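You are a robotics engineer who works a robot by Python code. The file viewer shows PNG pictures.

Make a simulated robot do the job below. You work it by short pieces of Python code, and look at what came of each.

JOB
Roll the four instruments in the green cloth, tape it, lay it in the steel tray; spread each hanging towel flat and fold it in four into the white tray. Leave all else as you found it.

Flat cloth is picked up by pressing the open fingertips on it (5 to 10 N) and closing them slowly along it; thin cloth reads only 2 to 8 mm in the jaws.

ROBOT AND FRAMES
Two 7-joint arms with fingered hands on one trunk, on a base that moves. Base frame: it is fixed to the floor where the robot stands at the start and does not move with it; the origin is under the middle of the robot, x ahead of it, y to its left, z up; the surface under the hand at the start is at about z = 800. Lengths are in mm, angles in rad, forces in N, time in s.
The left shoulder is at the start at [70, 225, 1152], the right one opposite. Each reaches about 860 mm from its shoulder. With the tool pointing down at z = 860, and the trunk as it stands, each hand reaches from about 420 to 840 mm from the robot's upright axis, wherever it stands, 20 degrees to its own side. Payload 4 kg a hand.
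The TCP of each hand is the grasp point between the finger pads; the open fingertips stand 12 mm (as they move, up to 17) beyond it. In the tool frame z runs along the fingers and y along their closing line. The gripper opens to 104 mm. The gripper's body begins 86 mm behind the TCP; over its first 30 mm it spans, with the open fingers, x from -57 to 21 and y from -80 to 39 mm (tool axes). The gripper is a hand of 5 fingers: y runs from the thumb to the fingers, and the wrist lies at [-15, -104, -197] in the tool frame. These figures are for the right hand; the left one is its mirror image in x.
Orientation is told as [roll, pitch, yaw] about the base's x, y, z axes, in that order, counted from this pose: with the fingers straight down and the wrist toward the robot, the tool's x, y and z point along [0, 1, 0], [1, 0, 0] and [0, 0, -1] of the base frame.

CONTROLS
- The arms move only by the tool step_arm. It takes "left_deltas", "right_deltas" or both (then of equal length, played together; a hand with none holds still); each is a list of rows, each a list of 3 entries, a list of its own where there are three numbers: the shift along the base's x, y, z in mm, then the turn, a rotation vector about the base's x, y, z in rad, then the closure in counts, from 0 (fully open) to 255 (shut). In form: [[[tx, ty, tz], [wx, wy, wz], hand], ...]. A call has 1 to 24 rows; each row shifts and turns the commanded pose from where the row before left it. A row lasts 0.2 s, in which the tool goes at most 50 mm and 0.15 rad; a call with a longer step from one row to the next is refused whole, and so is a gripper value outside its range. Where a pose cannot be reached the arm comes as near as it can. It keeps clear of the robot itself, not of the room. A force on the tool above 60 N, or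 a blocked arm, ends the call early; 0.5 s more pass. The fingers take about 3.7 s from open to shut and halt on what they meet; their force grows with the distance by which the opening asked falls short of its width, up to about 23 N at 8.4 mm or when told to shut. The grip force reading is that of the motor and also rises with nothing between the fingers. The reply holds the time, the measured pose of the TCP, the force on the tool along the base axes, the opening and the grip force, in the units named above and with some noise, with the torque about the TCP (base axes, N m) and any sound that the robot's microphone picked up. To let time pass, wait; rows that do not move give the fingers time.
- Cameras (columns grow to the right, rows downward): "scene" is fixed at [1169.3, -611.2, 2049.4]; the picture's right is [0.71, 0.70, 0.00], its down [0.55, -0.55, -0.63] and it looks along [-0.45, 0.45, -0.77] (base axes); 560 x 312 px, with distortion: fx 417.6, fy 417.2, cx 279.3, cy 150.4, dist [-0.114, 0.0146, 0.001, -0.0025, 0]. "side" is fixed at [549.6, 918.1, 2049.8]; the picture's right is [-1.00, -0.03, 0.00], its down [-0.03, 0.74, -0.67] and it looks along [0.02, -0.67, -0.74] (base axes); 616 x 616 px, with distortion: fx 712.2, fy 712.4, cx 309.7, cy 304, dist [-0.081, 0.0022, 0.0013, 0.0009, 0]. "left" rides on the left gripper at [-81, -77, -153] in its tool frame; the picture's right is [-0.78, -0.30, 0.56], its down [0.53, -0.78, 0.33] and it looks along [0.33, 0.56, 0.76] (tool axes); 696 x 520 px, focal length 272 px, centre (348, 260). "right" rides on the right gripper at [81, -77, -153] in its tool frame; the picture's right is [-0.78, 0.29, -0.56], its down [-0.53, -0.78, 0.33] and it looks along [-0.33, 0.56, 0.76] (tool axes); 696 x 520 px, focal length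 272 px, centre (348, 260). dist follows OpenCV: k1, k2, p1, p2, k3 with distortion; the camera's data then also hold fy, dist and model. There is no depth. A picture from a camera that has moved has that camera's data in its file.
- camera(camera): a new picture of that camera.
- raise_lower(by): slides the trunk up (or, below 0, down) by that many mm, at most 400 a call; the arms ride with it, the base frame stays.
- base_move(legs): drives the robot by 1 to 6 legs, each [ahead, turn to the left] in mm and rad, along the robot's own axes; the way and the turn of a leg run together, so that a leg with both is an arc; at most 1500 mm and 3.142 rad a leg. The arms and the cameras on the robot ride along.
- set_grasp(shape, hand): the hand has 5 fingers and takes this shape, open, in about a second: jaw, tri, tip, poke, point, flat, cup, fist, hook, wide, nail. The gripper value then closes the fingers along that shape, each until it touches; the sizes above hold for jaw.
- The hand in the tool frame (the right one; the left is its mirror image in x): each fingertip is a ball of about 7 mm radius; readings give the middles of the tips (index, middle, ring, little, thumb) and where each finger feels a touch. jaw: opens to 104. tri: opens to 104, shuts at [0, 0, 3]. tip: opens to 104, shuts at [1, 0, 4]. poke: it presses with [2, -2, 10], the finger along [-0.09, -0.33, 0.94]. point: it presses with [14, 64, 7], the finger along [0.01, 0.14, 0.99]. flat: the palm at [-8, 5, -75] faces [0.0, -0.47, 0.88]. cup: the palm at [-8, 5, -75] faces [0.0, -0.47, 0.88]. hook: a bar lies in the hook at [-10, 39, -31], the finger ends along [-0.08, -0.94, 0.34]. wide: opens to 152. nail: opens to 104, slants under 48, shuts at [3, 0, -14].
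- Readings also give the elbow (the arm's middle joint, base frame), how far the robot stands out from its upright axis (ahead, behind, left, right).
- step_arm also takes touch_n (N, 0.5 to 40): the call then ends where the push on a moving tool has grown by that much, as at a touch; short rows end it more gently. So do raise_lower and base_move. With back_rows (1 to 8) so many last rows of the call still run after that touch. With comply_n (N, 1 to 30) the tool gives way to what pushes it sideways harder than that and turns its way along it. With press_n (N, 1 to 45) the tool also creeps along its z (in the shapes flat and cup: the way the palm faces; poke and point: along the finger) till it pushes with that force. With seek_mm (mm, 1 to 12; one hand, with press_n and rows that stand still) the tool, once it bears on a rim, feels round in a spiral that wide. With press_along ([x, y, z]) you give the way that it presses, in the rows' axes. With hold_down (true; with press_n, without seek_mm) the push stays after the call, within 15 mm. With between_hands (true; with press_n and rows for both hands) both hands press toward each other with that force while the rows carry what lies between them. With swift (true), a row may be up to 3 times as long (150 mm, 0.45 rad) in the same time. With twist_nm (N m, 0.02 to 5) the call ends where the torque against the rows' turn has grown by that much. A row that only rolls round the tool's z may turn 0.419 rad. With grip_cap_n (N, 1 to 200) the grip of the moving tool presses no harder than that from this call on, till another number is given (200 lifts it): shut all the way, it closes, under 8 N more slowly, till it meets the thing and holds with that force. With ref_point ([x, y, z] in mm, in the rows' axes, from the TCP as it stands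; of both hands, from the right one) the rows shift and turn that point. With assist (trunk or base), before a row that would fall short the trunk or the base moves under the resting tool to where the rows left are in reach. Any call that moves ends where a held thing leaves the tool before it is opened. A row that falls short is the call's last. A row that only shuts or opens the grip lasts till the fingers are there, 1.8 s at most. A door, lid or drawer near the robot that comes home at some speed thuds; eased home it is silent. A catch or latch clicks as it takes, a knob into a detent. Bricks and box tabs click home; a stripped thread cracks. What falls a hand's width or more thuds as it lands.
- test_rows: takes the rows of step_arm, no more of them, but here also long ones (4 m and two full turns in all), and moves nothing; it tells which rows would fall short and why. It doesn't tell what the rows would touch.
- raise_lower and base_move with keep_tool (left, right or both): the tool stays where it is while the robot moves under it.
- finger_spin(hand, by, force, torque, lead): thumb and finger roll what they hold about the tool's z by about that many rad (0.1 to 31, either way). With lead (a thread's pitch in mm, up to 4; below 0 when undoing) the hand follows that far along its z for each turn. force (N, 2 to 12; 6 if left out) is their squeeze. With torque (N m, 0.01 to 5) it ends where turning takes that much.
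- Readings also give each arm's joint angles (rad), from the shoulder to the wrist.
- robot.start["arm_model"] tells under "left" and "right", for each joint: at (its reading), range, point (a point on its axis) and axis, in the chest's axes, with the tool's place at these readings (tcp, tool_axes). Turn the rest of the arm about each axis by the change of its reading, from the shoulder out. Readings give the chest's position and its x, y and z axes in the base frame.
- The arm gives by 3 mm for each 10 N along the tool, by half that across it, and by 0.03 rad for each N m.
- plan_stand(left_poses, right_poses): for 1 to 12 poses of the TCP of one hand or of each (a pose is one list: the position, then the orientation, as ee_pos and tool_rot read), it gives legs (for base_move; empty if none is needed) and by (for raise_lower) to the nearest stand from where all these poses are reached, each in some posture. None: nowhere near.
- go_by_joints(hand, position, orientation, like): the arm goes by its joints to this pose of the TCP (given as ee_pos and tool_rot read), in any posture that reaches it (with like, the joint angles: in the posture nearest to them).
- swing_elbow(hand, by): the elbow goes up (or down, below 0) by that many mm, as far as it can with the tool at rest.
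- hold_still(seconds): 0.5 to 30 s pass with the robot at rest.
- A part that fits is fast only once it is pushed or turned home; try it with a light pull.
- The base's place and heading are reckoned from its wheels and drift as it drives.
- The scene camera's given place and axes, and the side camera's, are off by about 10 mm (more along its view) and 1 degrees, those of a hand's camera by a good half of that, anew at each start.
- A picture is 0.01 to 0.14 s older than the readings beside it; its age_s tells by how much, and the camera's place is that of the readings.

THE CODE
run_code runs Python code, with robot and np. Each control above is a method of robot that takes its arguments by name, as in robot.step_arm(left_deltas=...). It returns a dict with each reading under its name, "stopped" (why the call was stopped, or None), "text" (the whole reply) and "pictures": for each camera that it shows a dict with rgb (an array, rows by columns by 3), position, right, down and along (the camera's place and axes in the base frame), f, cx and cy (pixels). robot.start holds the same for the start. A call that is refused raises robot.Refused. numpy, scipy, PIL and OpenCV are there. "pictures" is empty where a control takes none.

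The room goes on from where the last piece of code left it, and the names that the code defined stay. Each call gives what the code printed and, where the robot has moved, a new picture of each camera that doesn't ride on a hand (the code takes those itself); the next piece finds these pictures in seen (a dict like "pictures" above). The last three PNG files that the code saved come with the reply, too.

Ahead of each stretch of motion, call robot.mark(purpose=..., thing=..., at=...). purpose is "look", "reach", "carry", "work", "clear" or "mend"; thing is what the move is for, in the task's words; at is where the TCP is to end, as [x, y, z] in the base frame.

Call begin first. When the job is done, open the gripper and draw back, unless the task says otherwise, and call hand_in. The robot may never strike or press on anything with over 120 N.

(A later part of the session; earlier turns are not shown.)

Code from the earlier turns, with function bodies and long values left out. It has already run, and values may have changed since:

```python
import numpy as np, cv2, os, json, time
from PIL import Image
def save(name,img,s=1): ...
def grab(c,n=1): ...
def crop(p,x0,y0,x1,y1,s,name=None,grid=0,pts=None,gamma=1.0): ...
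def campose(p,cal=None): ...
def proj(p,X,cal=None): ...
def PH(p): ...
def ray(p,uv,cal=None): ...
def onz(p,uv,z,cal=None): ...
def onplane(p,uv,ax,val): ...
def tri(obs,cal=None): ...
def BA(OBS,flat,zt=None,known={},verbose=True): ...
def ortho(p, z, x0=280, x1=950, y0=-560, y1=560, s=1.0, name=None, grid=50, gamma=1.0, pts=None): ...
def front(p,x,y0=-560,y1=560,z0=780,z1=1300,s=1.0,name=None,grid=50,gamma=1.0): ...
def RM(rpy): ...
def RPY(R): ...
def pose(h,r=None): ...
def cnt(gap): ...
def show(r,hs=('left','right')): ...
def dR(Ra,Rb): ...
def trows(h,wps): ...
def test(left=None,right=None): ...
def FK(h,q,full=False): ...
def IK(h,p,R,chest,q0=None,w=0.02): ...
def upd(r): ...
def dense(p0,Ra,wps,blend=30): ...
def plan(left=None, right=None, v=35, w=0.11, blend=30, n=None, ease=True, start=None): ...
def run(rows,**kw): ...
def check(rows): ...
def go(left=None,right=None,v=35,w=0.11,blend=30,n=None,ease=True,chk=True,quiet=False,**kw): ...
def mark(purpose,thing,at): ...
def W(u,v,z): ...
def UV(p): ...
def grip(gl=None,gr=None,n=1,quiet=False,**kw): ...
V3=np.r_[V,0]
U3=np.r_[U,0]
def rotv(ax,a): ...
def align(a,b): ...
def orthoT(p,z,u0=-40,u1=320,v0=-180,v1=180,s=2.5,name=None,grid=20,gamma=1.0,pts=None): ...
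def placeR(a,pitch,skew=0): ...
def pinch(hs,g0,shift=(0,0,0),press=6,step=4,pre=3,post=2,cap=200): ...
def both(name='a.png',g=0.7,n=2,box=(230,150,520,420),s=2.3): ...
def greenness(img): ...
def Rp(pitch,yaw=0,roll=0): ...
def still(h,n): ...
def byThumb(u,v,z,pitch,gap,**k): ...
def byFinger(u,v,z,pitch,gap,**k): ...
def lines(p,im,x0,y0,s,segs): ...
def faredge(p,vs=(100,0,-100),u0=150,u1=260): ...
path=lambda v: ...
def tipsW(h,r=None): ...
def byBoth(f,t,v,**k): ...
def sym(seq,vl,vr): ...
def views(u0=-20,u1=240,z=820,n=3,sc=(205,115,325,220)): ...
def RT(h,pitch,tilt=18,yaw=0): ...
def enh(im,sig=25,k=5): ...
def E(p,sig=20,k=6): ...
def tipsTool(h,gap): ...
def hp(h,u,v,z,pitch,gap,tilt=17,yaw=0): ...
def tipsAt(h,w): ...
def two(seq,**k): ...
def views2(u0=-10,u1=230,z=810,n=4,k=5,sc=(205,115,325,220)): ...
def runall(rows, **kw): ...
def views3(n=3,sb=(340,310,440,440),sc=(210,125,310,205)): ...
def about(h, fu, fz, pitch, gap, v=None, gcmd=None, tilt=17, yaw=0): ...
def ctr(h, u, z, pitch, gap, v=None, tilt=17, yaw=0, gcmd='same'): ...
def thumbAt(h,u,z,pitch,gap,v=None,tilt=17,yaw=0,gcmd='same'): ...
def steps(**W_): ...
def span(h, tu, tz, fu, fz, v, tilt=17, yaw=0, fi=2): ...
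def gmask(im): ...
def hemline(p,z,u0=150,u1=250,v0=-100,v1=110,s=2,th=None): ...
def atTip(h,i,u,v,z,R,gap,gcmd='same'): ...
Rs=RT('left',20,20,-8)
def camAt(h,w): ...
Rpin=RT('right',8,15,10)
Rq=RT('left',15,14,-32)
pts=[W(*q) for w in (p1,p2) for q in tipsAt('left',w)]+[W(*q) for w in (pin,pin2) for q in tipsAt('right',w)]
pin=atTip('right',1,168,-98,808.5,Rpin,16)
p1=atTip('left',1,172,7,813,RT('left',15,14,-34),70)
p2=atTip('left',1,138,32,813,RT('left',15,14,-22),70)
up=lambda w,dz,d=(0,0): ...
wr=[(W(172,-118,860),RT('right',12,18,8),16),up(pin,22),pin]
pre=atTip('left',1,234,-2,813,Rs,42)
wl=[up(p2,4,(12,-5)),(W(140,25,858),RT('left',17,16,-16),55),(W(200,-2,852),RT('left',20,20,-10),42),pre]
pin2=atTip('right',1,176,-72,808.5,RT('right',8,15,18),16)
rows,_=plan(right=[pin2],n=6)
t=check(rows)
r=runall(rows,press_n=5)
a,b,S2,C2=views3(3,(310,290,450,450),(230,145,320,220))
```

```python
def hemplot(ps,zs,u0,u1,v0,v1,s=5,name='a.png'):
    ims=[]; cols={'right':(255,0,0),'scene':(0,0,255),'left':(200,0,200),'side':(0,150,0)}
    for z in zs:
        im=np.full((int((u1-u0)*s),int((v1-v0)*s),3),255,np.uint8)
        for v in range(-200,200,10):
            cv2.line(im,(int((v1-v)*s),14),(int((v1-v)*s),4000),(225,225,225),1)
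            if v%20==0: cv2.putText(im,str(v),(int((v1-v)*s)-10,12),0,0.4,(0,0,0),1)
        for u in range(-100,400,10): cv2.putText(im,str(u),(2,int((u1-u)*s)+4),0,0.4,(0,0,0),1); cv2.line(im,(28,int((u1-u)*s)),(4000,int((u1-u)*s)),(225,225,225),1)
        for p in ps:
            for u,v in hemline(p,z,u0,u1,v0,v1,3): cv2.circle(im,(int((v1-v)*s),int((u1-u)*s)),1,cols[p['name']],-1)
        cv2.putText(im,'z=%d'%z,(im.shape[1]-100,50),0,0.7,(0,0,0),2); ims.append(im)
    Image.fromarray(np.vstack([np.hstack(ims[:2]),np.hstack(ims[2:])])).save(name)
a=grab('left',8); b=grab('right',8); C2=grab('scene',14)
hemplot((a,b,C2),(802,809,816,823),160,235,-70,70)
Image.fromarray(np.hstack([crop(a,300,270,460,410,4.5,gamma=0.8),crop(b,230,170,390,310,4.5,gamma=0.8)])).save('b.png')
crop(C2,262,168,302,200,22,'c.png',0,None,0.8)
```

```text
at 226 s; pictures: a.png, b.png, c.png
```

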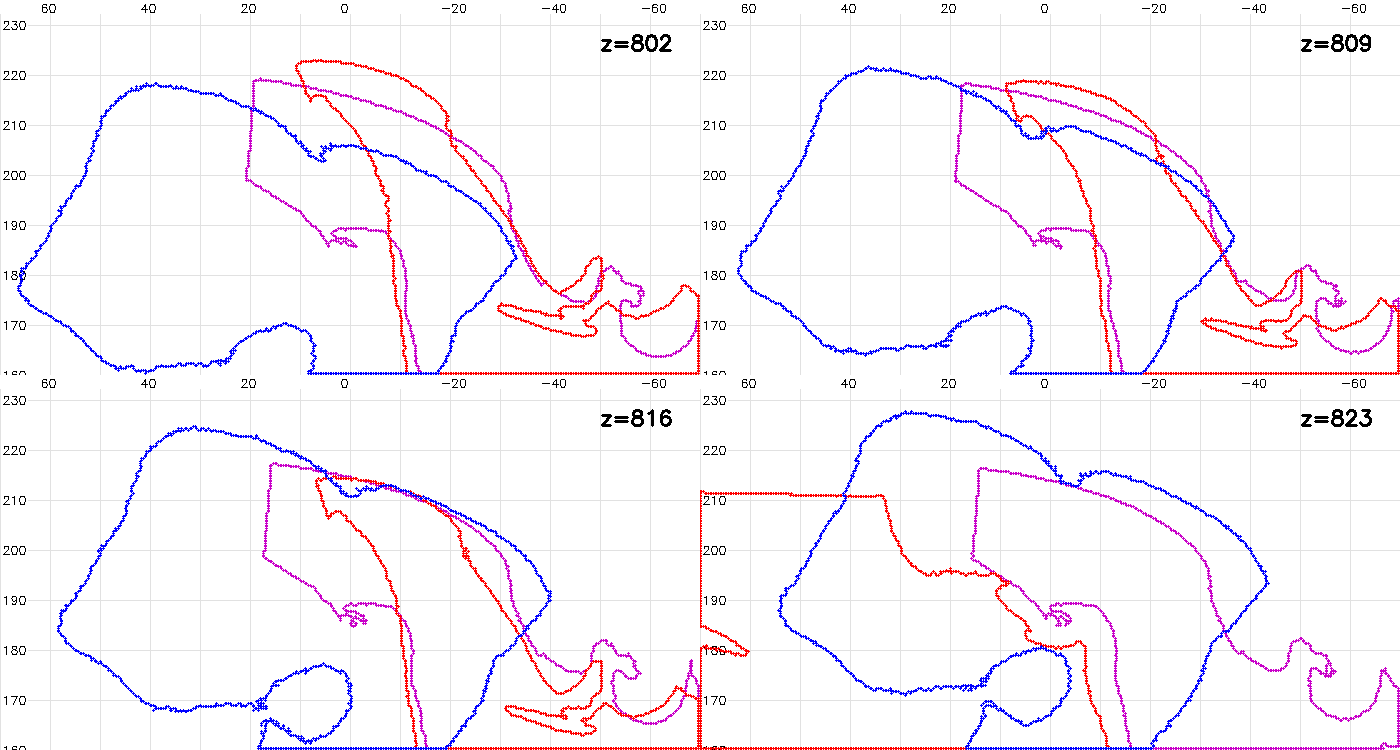

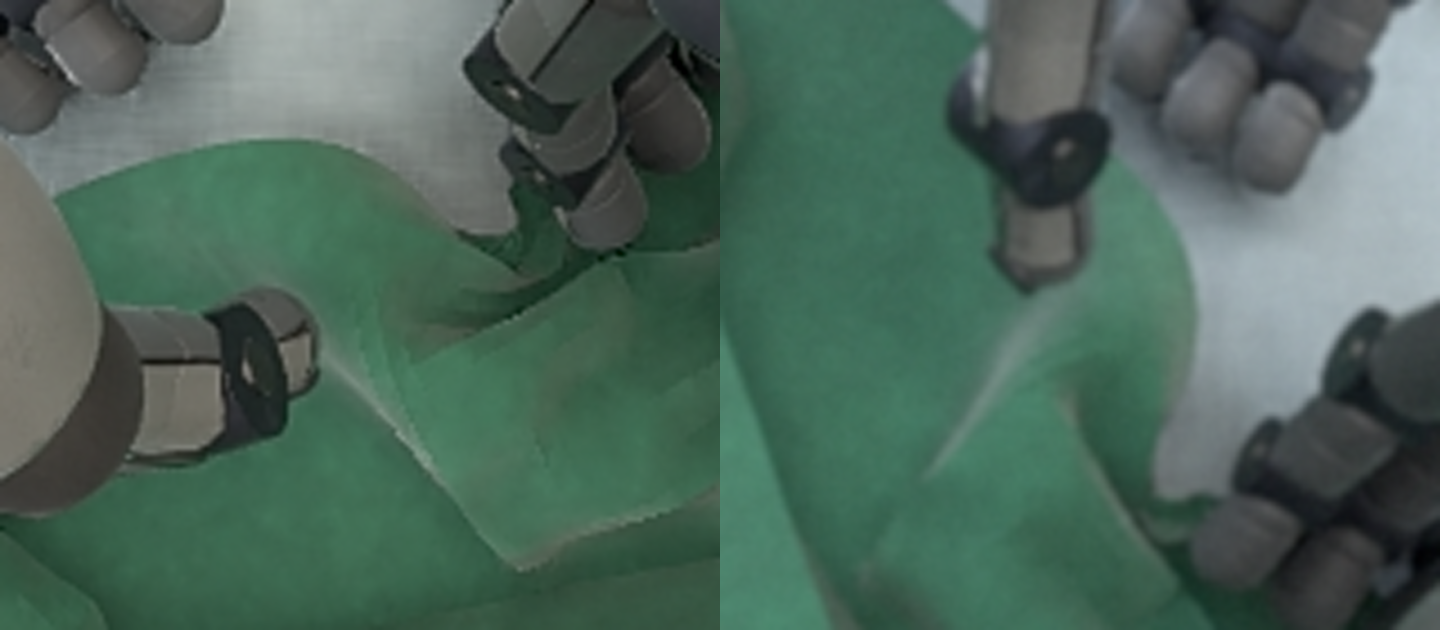

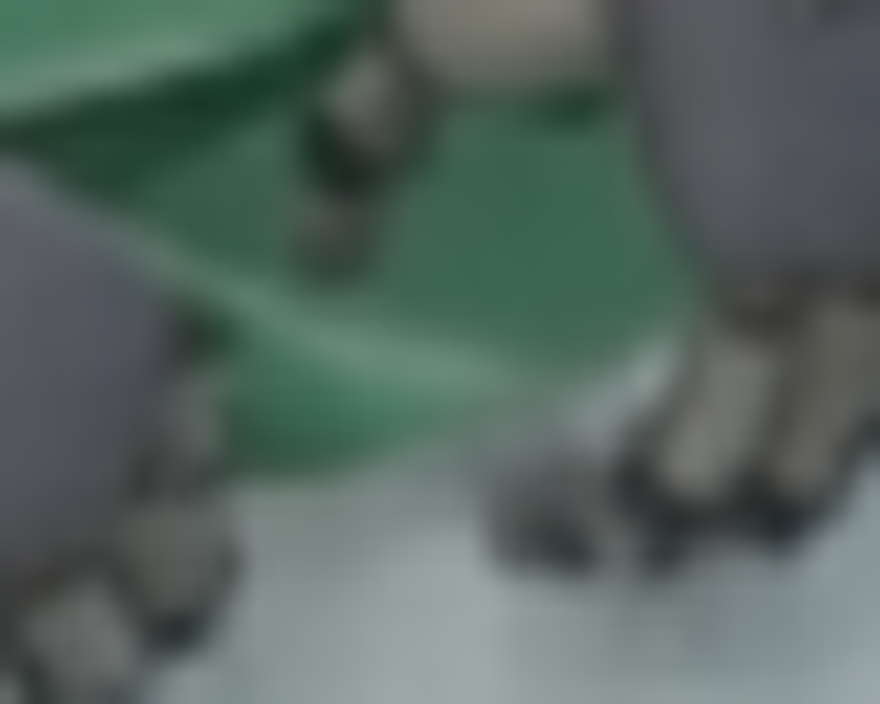

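```python
p,R=pose('right'); w=(p+16*U3+11*V3,RT('right',8,15,26),16)
print(camAt('right',w),camAt('left',pre),tipsAt('right',w).round(0).tolist())
mark('work','green cloth',w[0])
rows,_=plan(right=[w],n=5); t=check(rows); print(t[:40]); assert 'every row' in t
r=runall(rows,press_n=5); show(r,['right']); print(tipsW('right'))
a=grab('left',6); b=grab('right',6); C2=grab('scene',14)
hemplot((a,b,C2),(809,815,821,827),160,235,-70,70)
Image.fromarray(np.hstack([crop(a,300,270,460,410,4.5,gamma=0.8),crop(b,230,170,390,310,4.5,gamma=0.8)])).save('b.png')
```

```text
[111.5 -45.5 995.9] [ 192.3  -28.9 1016.8] [[186.0, -45.0, 814.0], [193.0, -59.0, 810.0], [201.0, -74.0, 809.0], [211.0, -89.0, 816.0], [161.0, -64.0, 817.0]]
every row is in reach
right fingertips a
t 227.7 stopped: None
  right [531.7 -55.9 817. ] rpy [14.8  7.8 29.1] F [-2.9 -0.1  4.9] gap 16.4 gf 0.1
   right_touch [None, None, [-30.9, 12.9, 7.1], None, None]
   right joints allow a turn about the tool's z of [1.571, 0.0]
[[186.  -43.5 812.4]
 [192.4 -59.  808.1]
 [199.2 -74.8 807.6]
 [211.6 -87.8 815.6]
 [160.7 -62.2 817. ]]
at 228 s; pictures: scene, side, a.png, b.png
```

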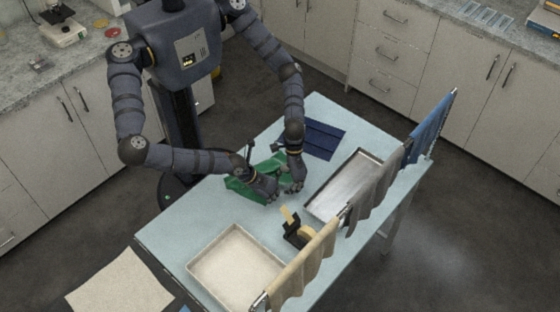

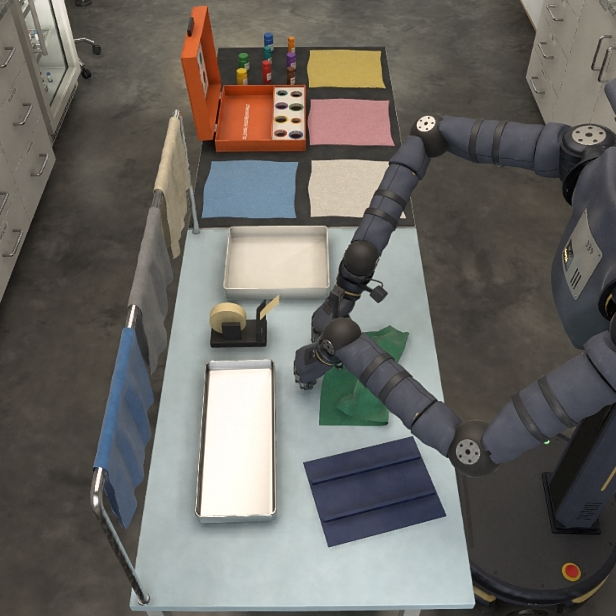

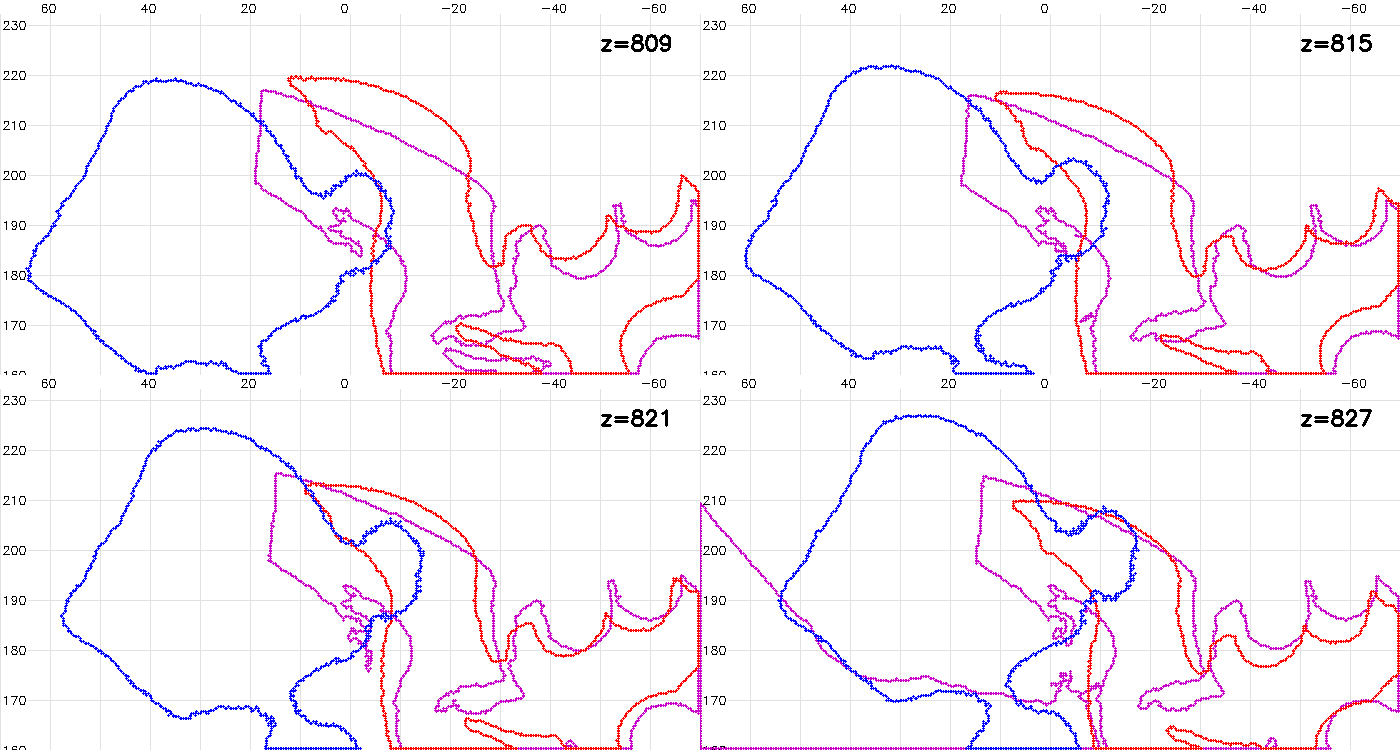

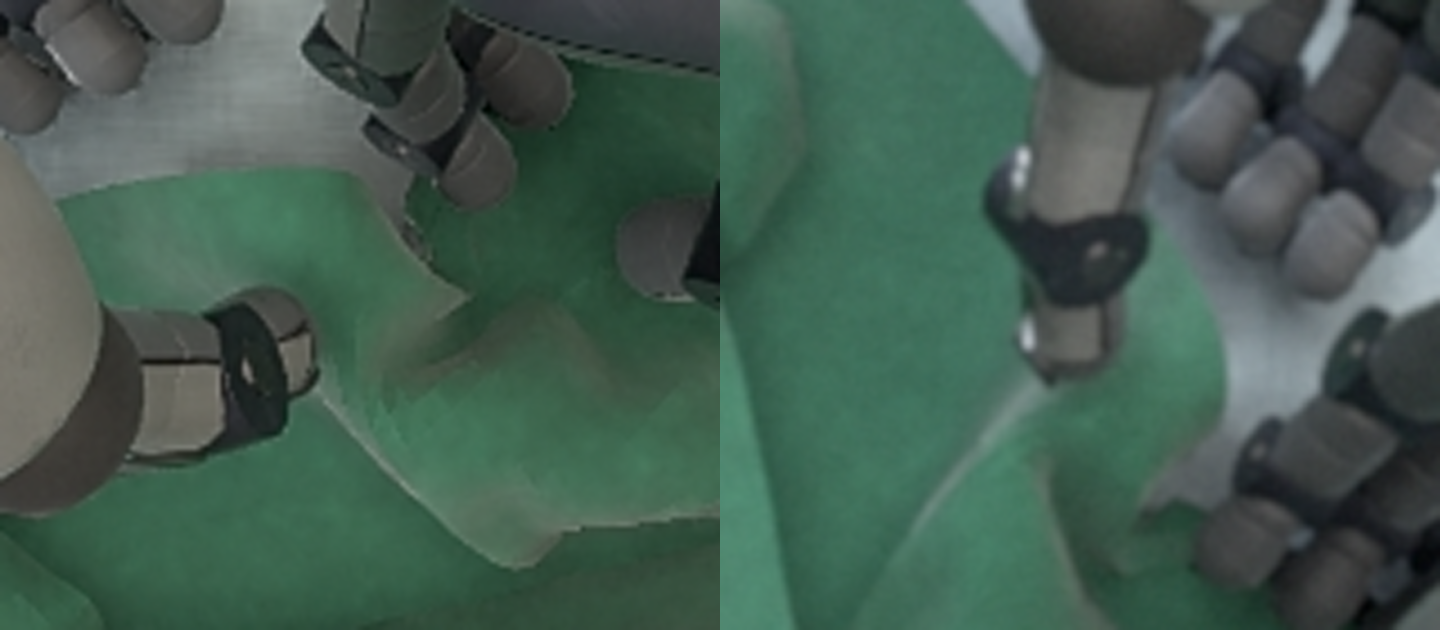

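```python
w1=atTip('left',1,220,-2,810.5,RT('left',26,20,-8),48); w2=atTip('left',1,187,0,810.5,RT('left',31,20,-6),48)
for w in (w1,w2): print(camAt('left',w),tipsAt('left',w).round(0).tolist())
mark('reach','green cloth',w2[0])
rows,_=plan(left=[w1,w2],n=8,blend=8); t=check(rows); print(t[:200]); assert 'every row' in t
r=runall(rows); show(r); print(tipsW('left'))
a,b,S2,C2=views3(3,(310,290,450,450),(230,145,320,220))
```

```text
[ 196.9  -31.5 1018.4] [[220.0, -18.0, 815.0], [220.0, -2.0, 810.0], [222.0, 15.0, 808.0], [229.0, 32.0, 813.0], [164.0, -4.0, 842.0]]
[ 183.1  -32.2 1019.3] [[188.0, -16.0, 815.0], [187.0, -0.0, 810.0], [189.0, 17.0, 808.0], [195.0, 35.0, 813.0], [135.0, -4.0, 847.0]]
every row is in reach
left fingertips at the last pose, as now bent (base frame): [[540.0, -15.0, 816.0], [537.0, 1.0, 811.0], [537.0, 17.0, 810.0], [544.0, 35.0, 814.0], [491.0, -7.0, 844.0]]
t 229.8 stopped: None
  left [516.3  -6.6 832.7] rpy [-20.1  30.9  -2.9] F [-0.4  0.9  3.3] gap 47.6 gf 0.1
  right [531.6 -55.8 817.7] rpy [14.7  7.7 29.1] F [-3.5  0.7  6.4] gap 16.4 gf 0.0
   right_touch [None, None, [-31.1, 13.8, 7.4], None, None]
   left joints allow a turn about the tool's z of [1.745, -1.396]
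[[187.3 -16.6 815.5]
 [186.4   0.7 810.3]
 [188.9  16.9 808.3]
 [194.6  34.2 812.1]
 [134.1  -4.3 846.8]]
at 230 s; pictures: scene, side, a.png, b.png
```

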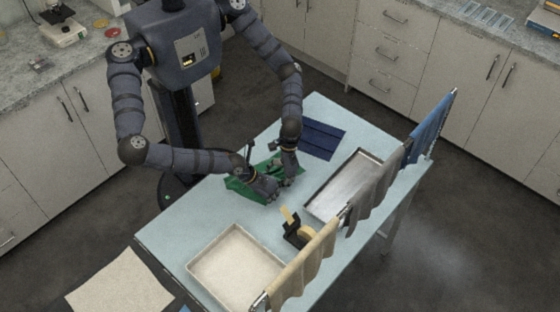

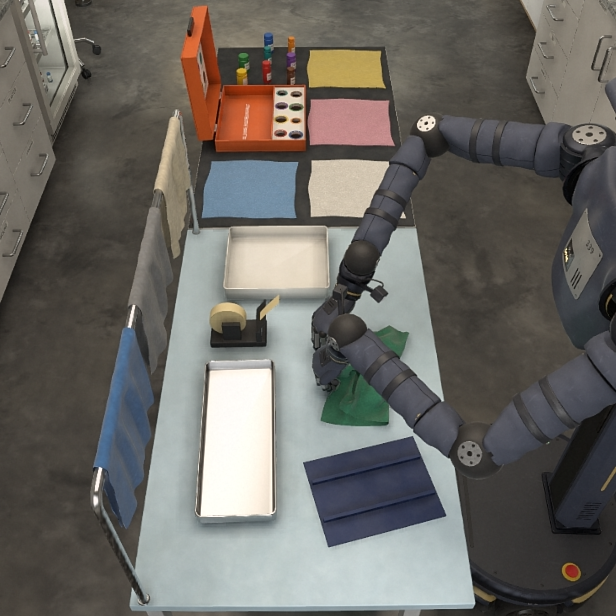

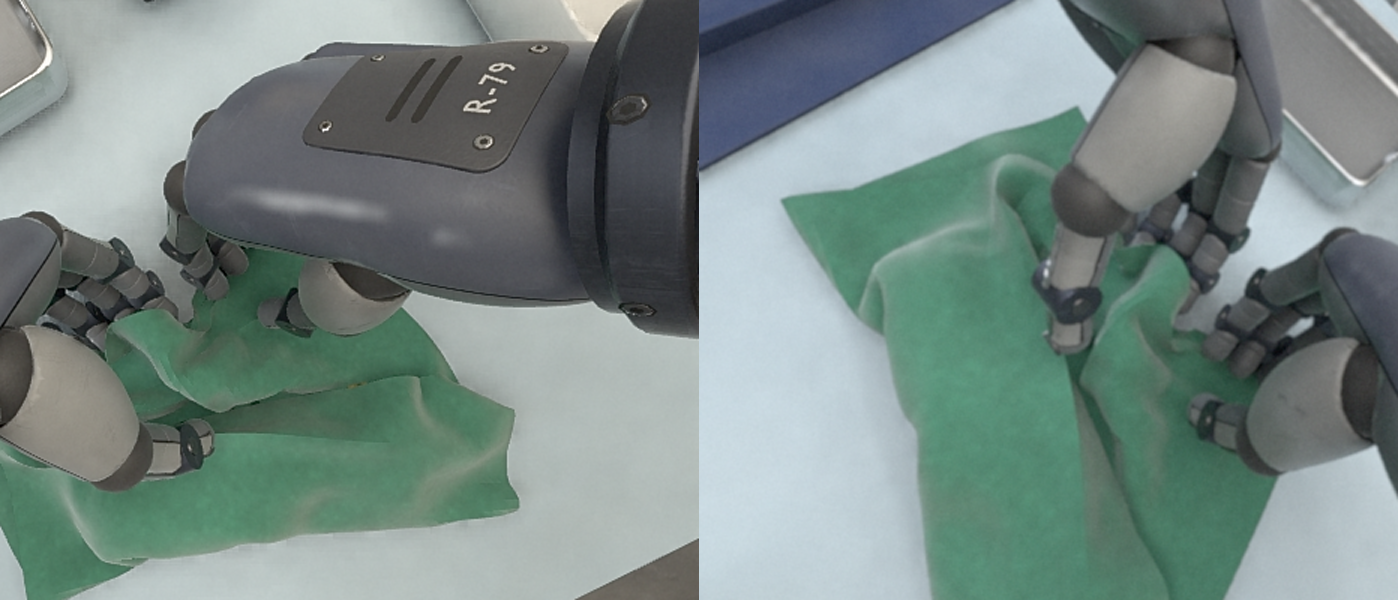

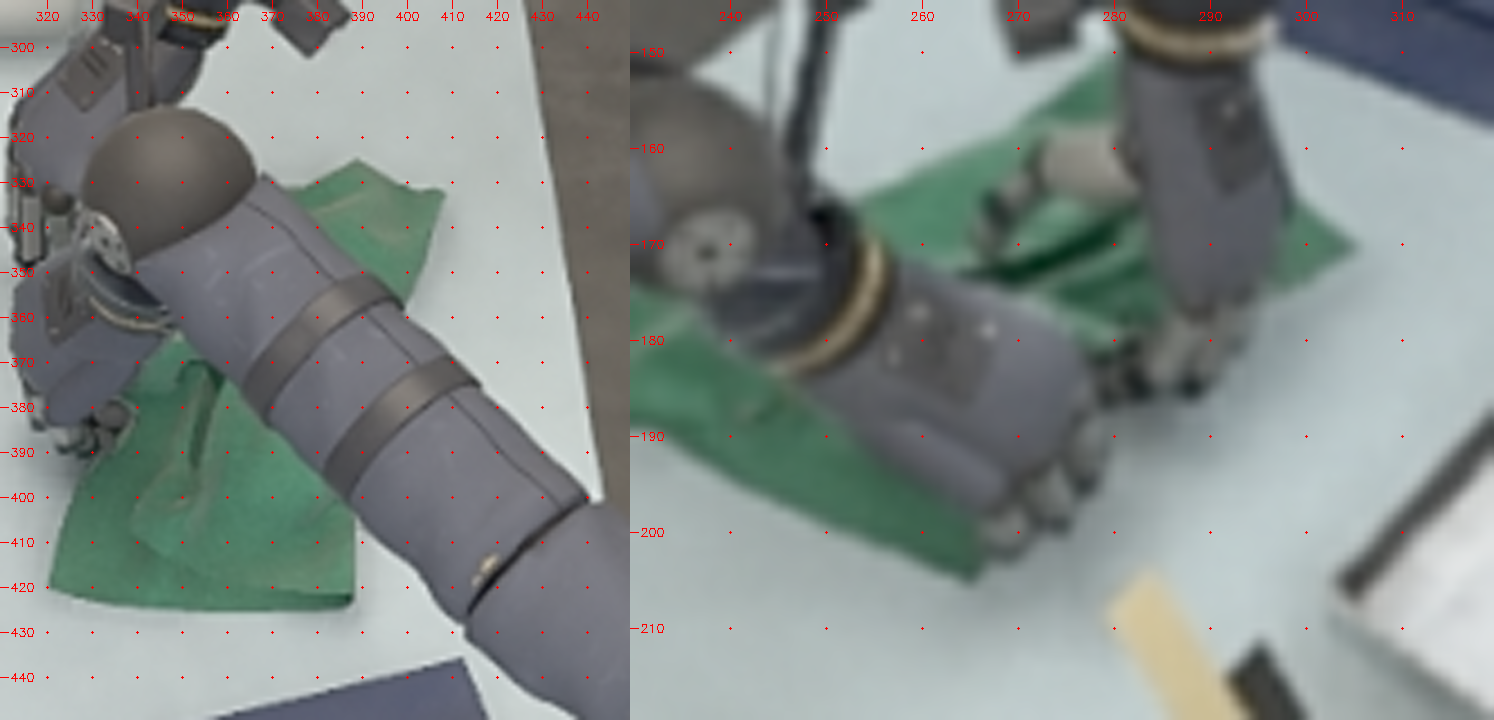

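```python
a=grab('left',8); b=grab('right',8)
tw=np.array([W(*q) for q in tipsW('left')])
Image.fromarray(np.hstack([crop(a,260,230,400,370,5.3,None,0,proj(a,tw),gamma=0.8),crop(b,230,170,370,310,5.3,None,0,proj(b,tw),gamma=0.8)])).save('a.png')
Image.fromarray(np.hstack([orthoT(p,822,100,240,-70,70,5.3,None,20,0.8) for p in (a,b)])).save('b.png')
```

```text
at 230 s; pictures: a.png, b.png
```

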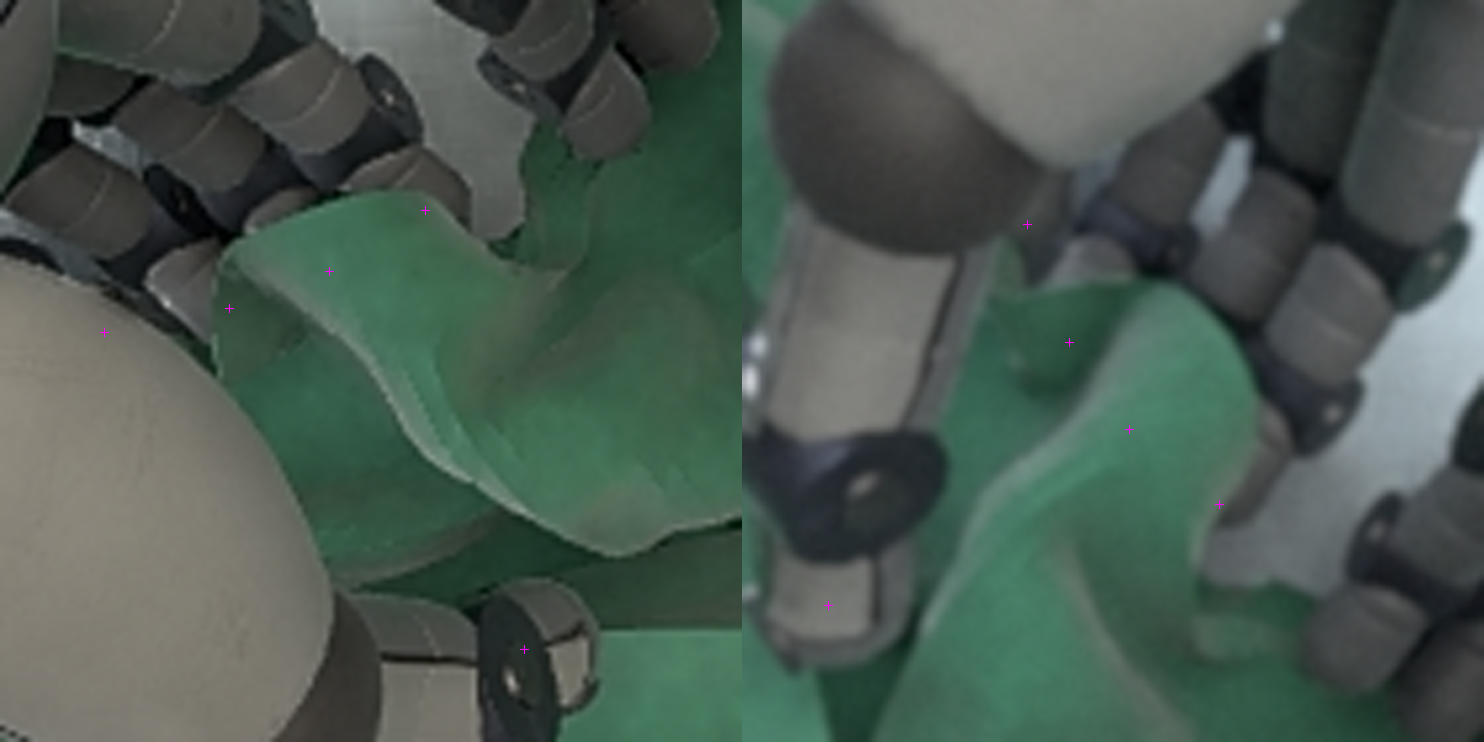

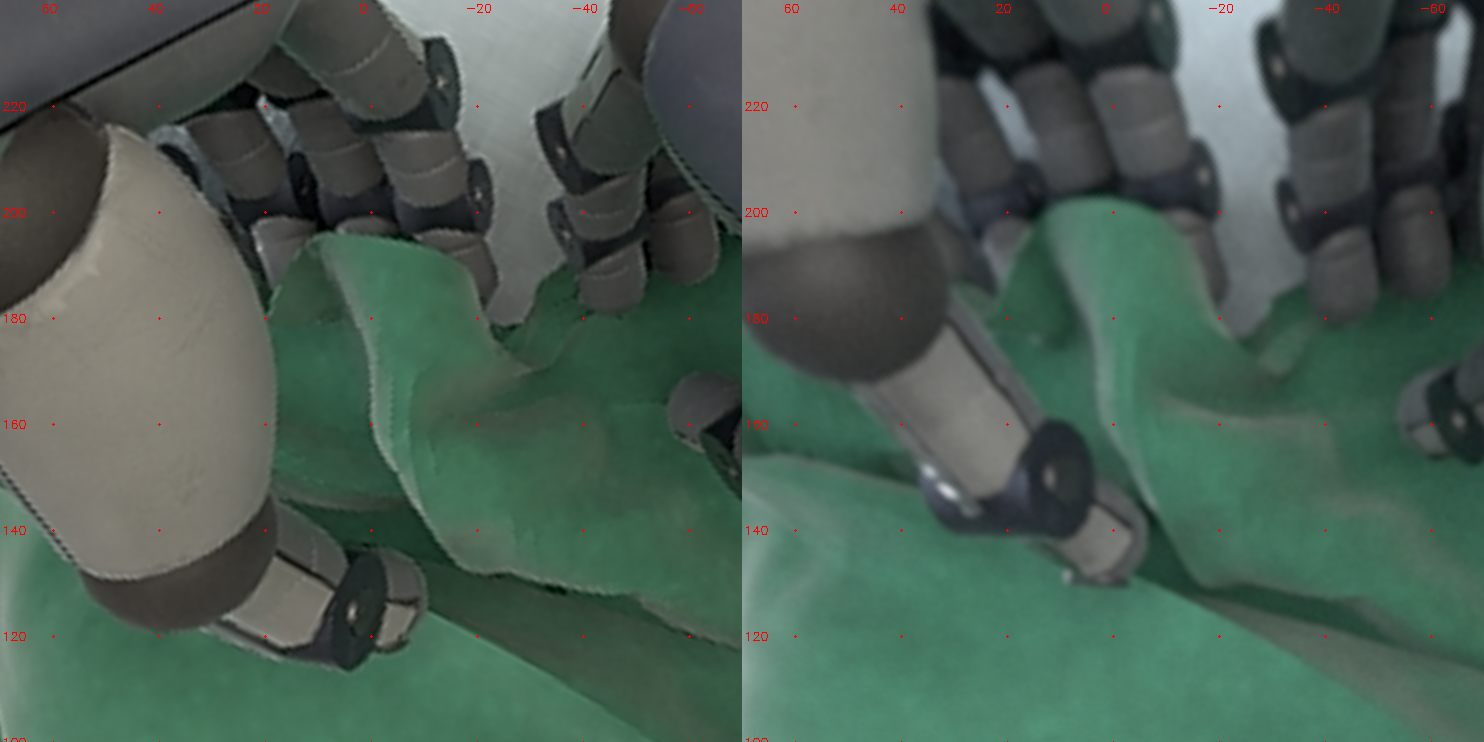

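```python
Rg=RT('left',31,20,-6)
gaps=[48,46,41,36,31,26,21,16,11,6,2]
zs=[814,818,821,822,822,822,822,822,822,822,822]; us=[186,184.5,183,182,182,182,182,182,182,182,182]
wps=[atTip('left',1,u,0,z,Rg,max(g,4),g) for u,z,g in zip(us,zs,gaps)]
wps+= [(wps[-1][0],Rg,0)]*2
mark('work','green cloth',wps[-1][0])
r=runall(steps(left=wps),grip_cap_n=14); show(r); print(tipsW('left'))
a,b,S2,C2=views3(4,(310,290,450,450),(230,145,320,220))
Image.fromarray(np.hstack([crop(a,260,230,400,370,5.3,None,0,None,gamma=0.8),crop(b,230,170,370,310,5.3,None,0,None,gamma=0.8)])).save('c.png')
```

```text
t 233.0 stopped: None
  left [530.5  -8.4 833.1] rpy [-20.1  30.9  -3. ] F [-0.1 -0.2  1.6] gap 3.2 gf 14.1
  right [532.2 -55.7 817.7] rpy [14.7  7.6 29.1] F [-1.7  1.2  5.1] gap 16.4 gf 0.1
   left_mean force [-0.17, -0.21, 1.59]
   right_mean force [-1.56, 0.56, 5.77]
   right_touch [None, None, [-31.1, 14.9, 7.7], None, None]
   left joints allow a turn about the tool's z of [1.571, -1.396]
[[181.8 -16.8 827.3]
 [179.1  -0.6 825. ]
 [177.4  16.7 822.9]
 [185.   35.  827.5]
 [173.1 -10.1 834.3]]
at 233 s; pictures: scene, side, a.png, b.png, c.png
```

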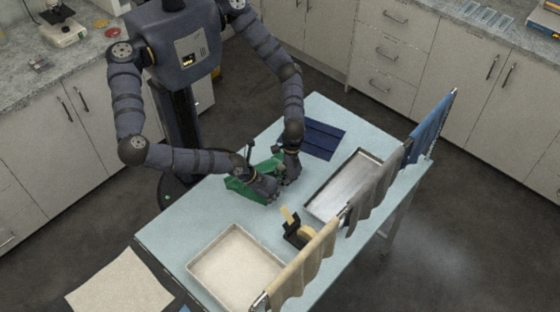

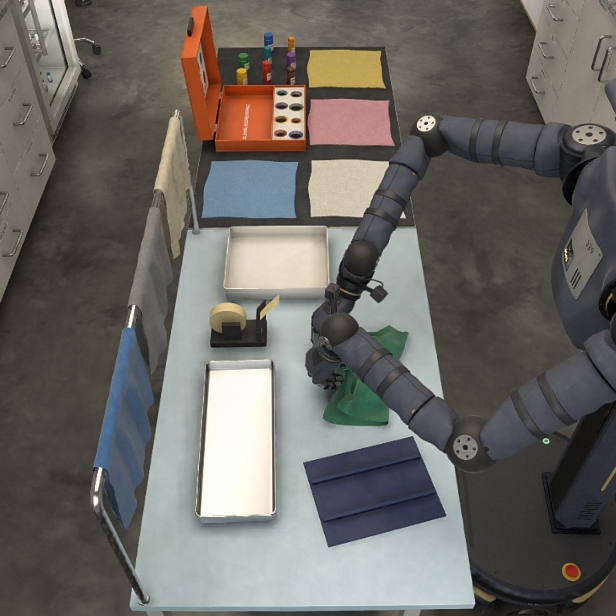

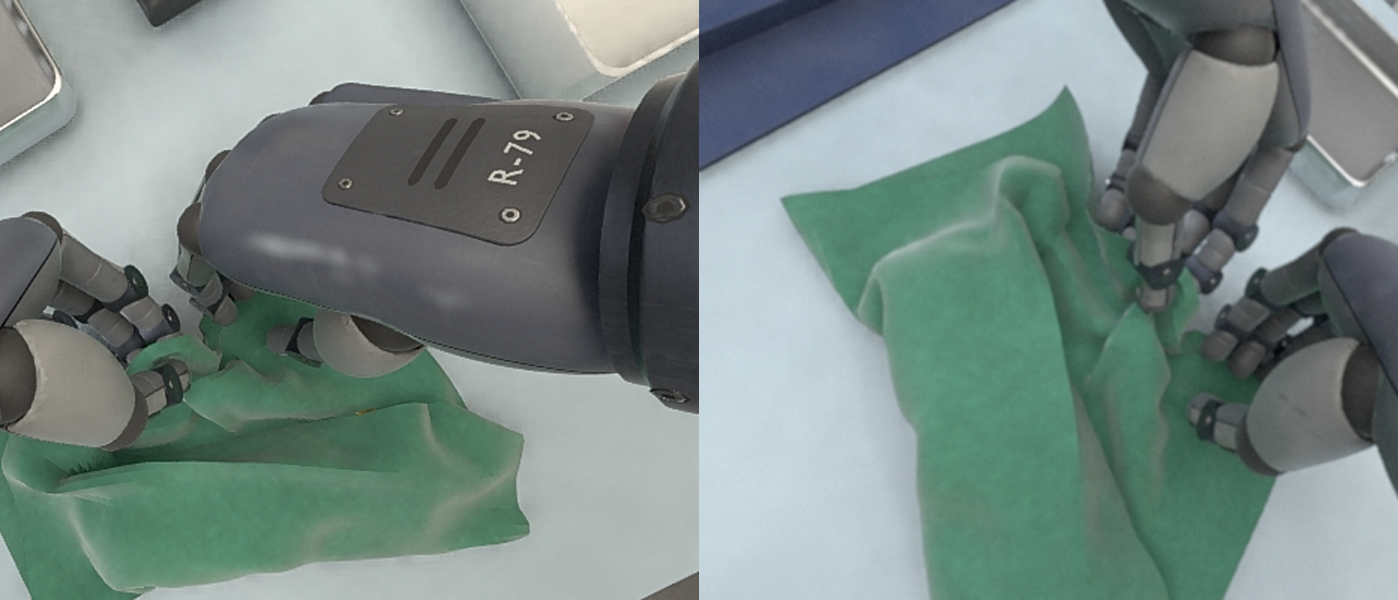

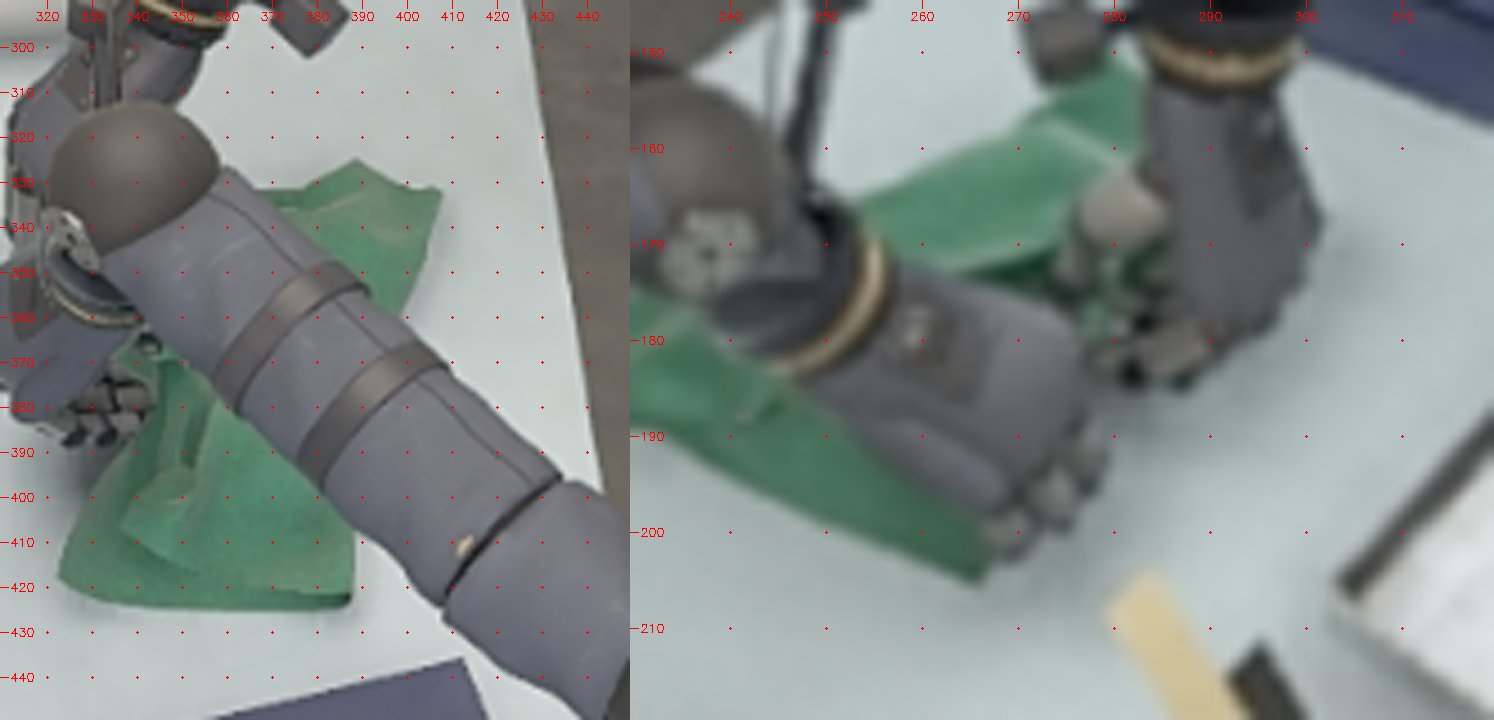

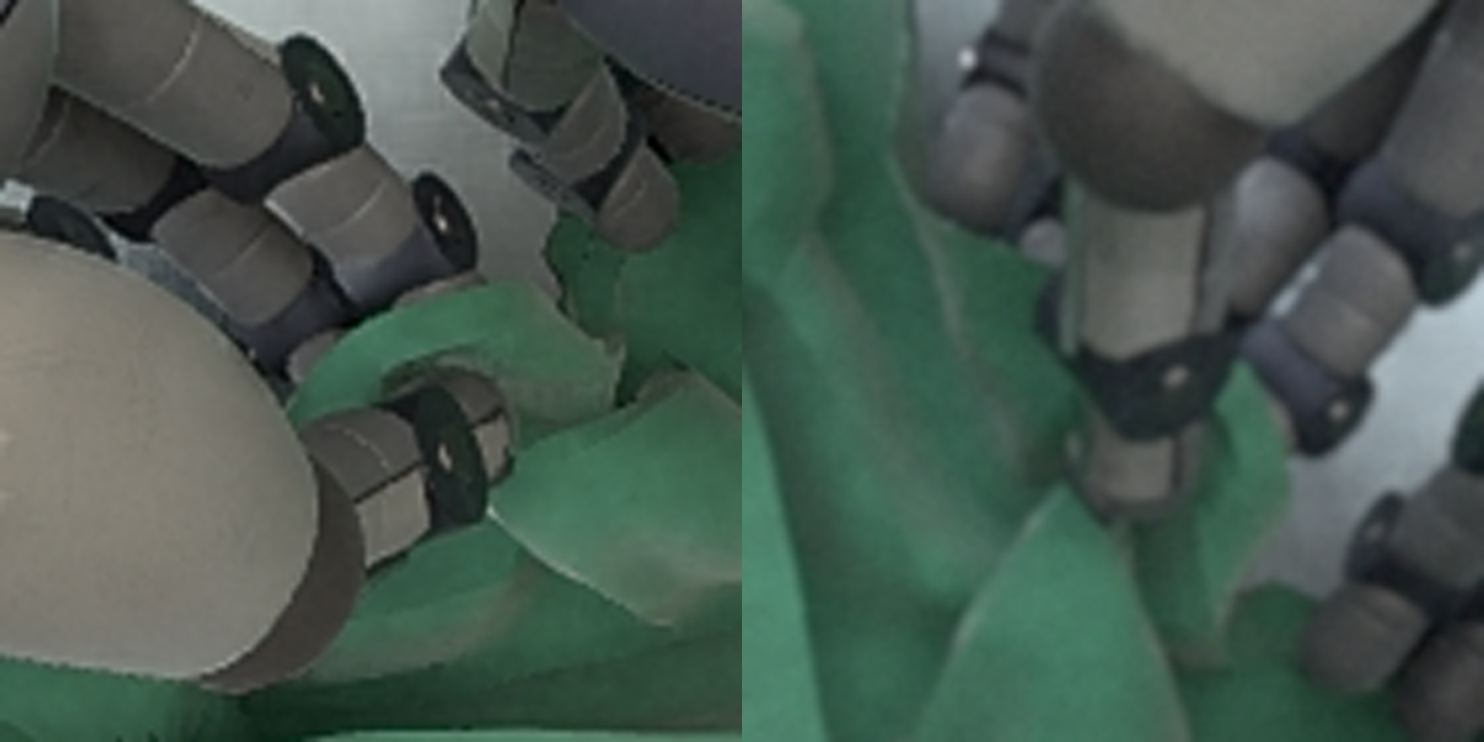

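```python
pr,Rr=pose('right'); pl,Rl=pose('left')
wr=[(pr+[0,0,12]-6*V3,Rr,30),(W(205,-95,856),RT('right',16,20,14),45),(W(222,-118,850),RT('right',24,22,4),45)]
wl=[(pl,Rl),(W(174,-10,846),RT('left',25,19,-6)),(W(168,-10,860),RT('left',16,17,-8))]
for h,w in (('left',wl),('right',wr)): print([camAt(h,x).round(0).tolist() for x in w])
mark('work','green cloth',wl[-1][0])
rows,_=plan(left=wl,right=wr,n=9,blend=8); t=check(rows); print(t[:40]); assert 'every row' in t
r=runall(rows); show(r); print(tipsW('left'))
a,b,S2,C2=views3(4,(310,290,450,450),(215,135,320,220))
Image.fromarray(np.hstack([orthoT(p,810,0,280,-200,140,1.45,None,20,0.7) for p in (a,b,C2)])).save('c.png')
```

```text
[[196.0, -34.0, 1020.0], [174.0, -37.0, 1034.0], [137.0, -39.0, 1045.0]]
[[110.0, -50.0, 1007.0], [173.0, -78.0, 1042.0], [220.0, -100.0, 1039.0]]
every row is in reach
left fingertips at
t 235.2 stopped: None
  left [522.6 -10.2 859.3] rpy [-17.1  16.3  -4.9] F [-0.8  1.3  0.6] gap 3.2 gf 13.9
  right [ 580.1 -114.4  847.7] rpy [22.6 24.5  7.5] F [1.2 3.9 0.3] gap 44.0 gf 0.1
   left joints allow a turn about the tool's z of [2.269, -2.094]
   right joints allow a turn about the tool's z of [1.571, -1.222]
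[[174.7 -18.4 854.7]
 [173.6  -2.  852.2]
 [173.3  15.3 850.2]
 [180.5  33.1 857. ]
 [165.5 -10.1 859.4]]
at 235 s; pictures: scene, side, a.png, b.png, c.png
```

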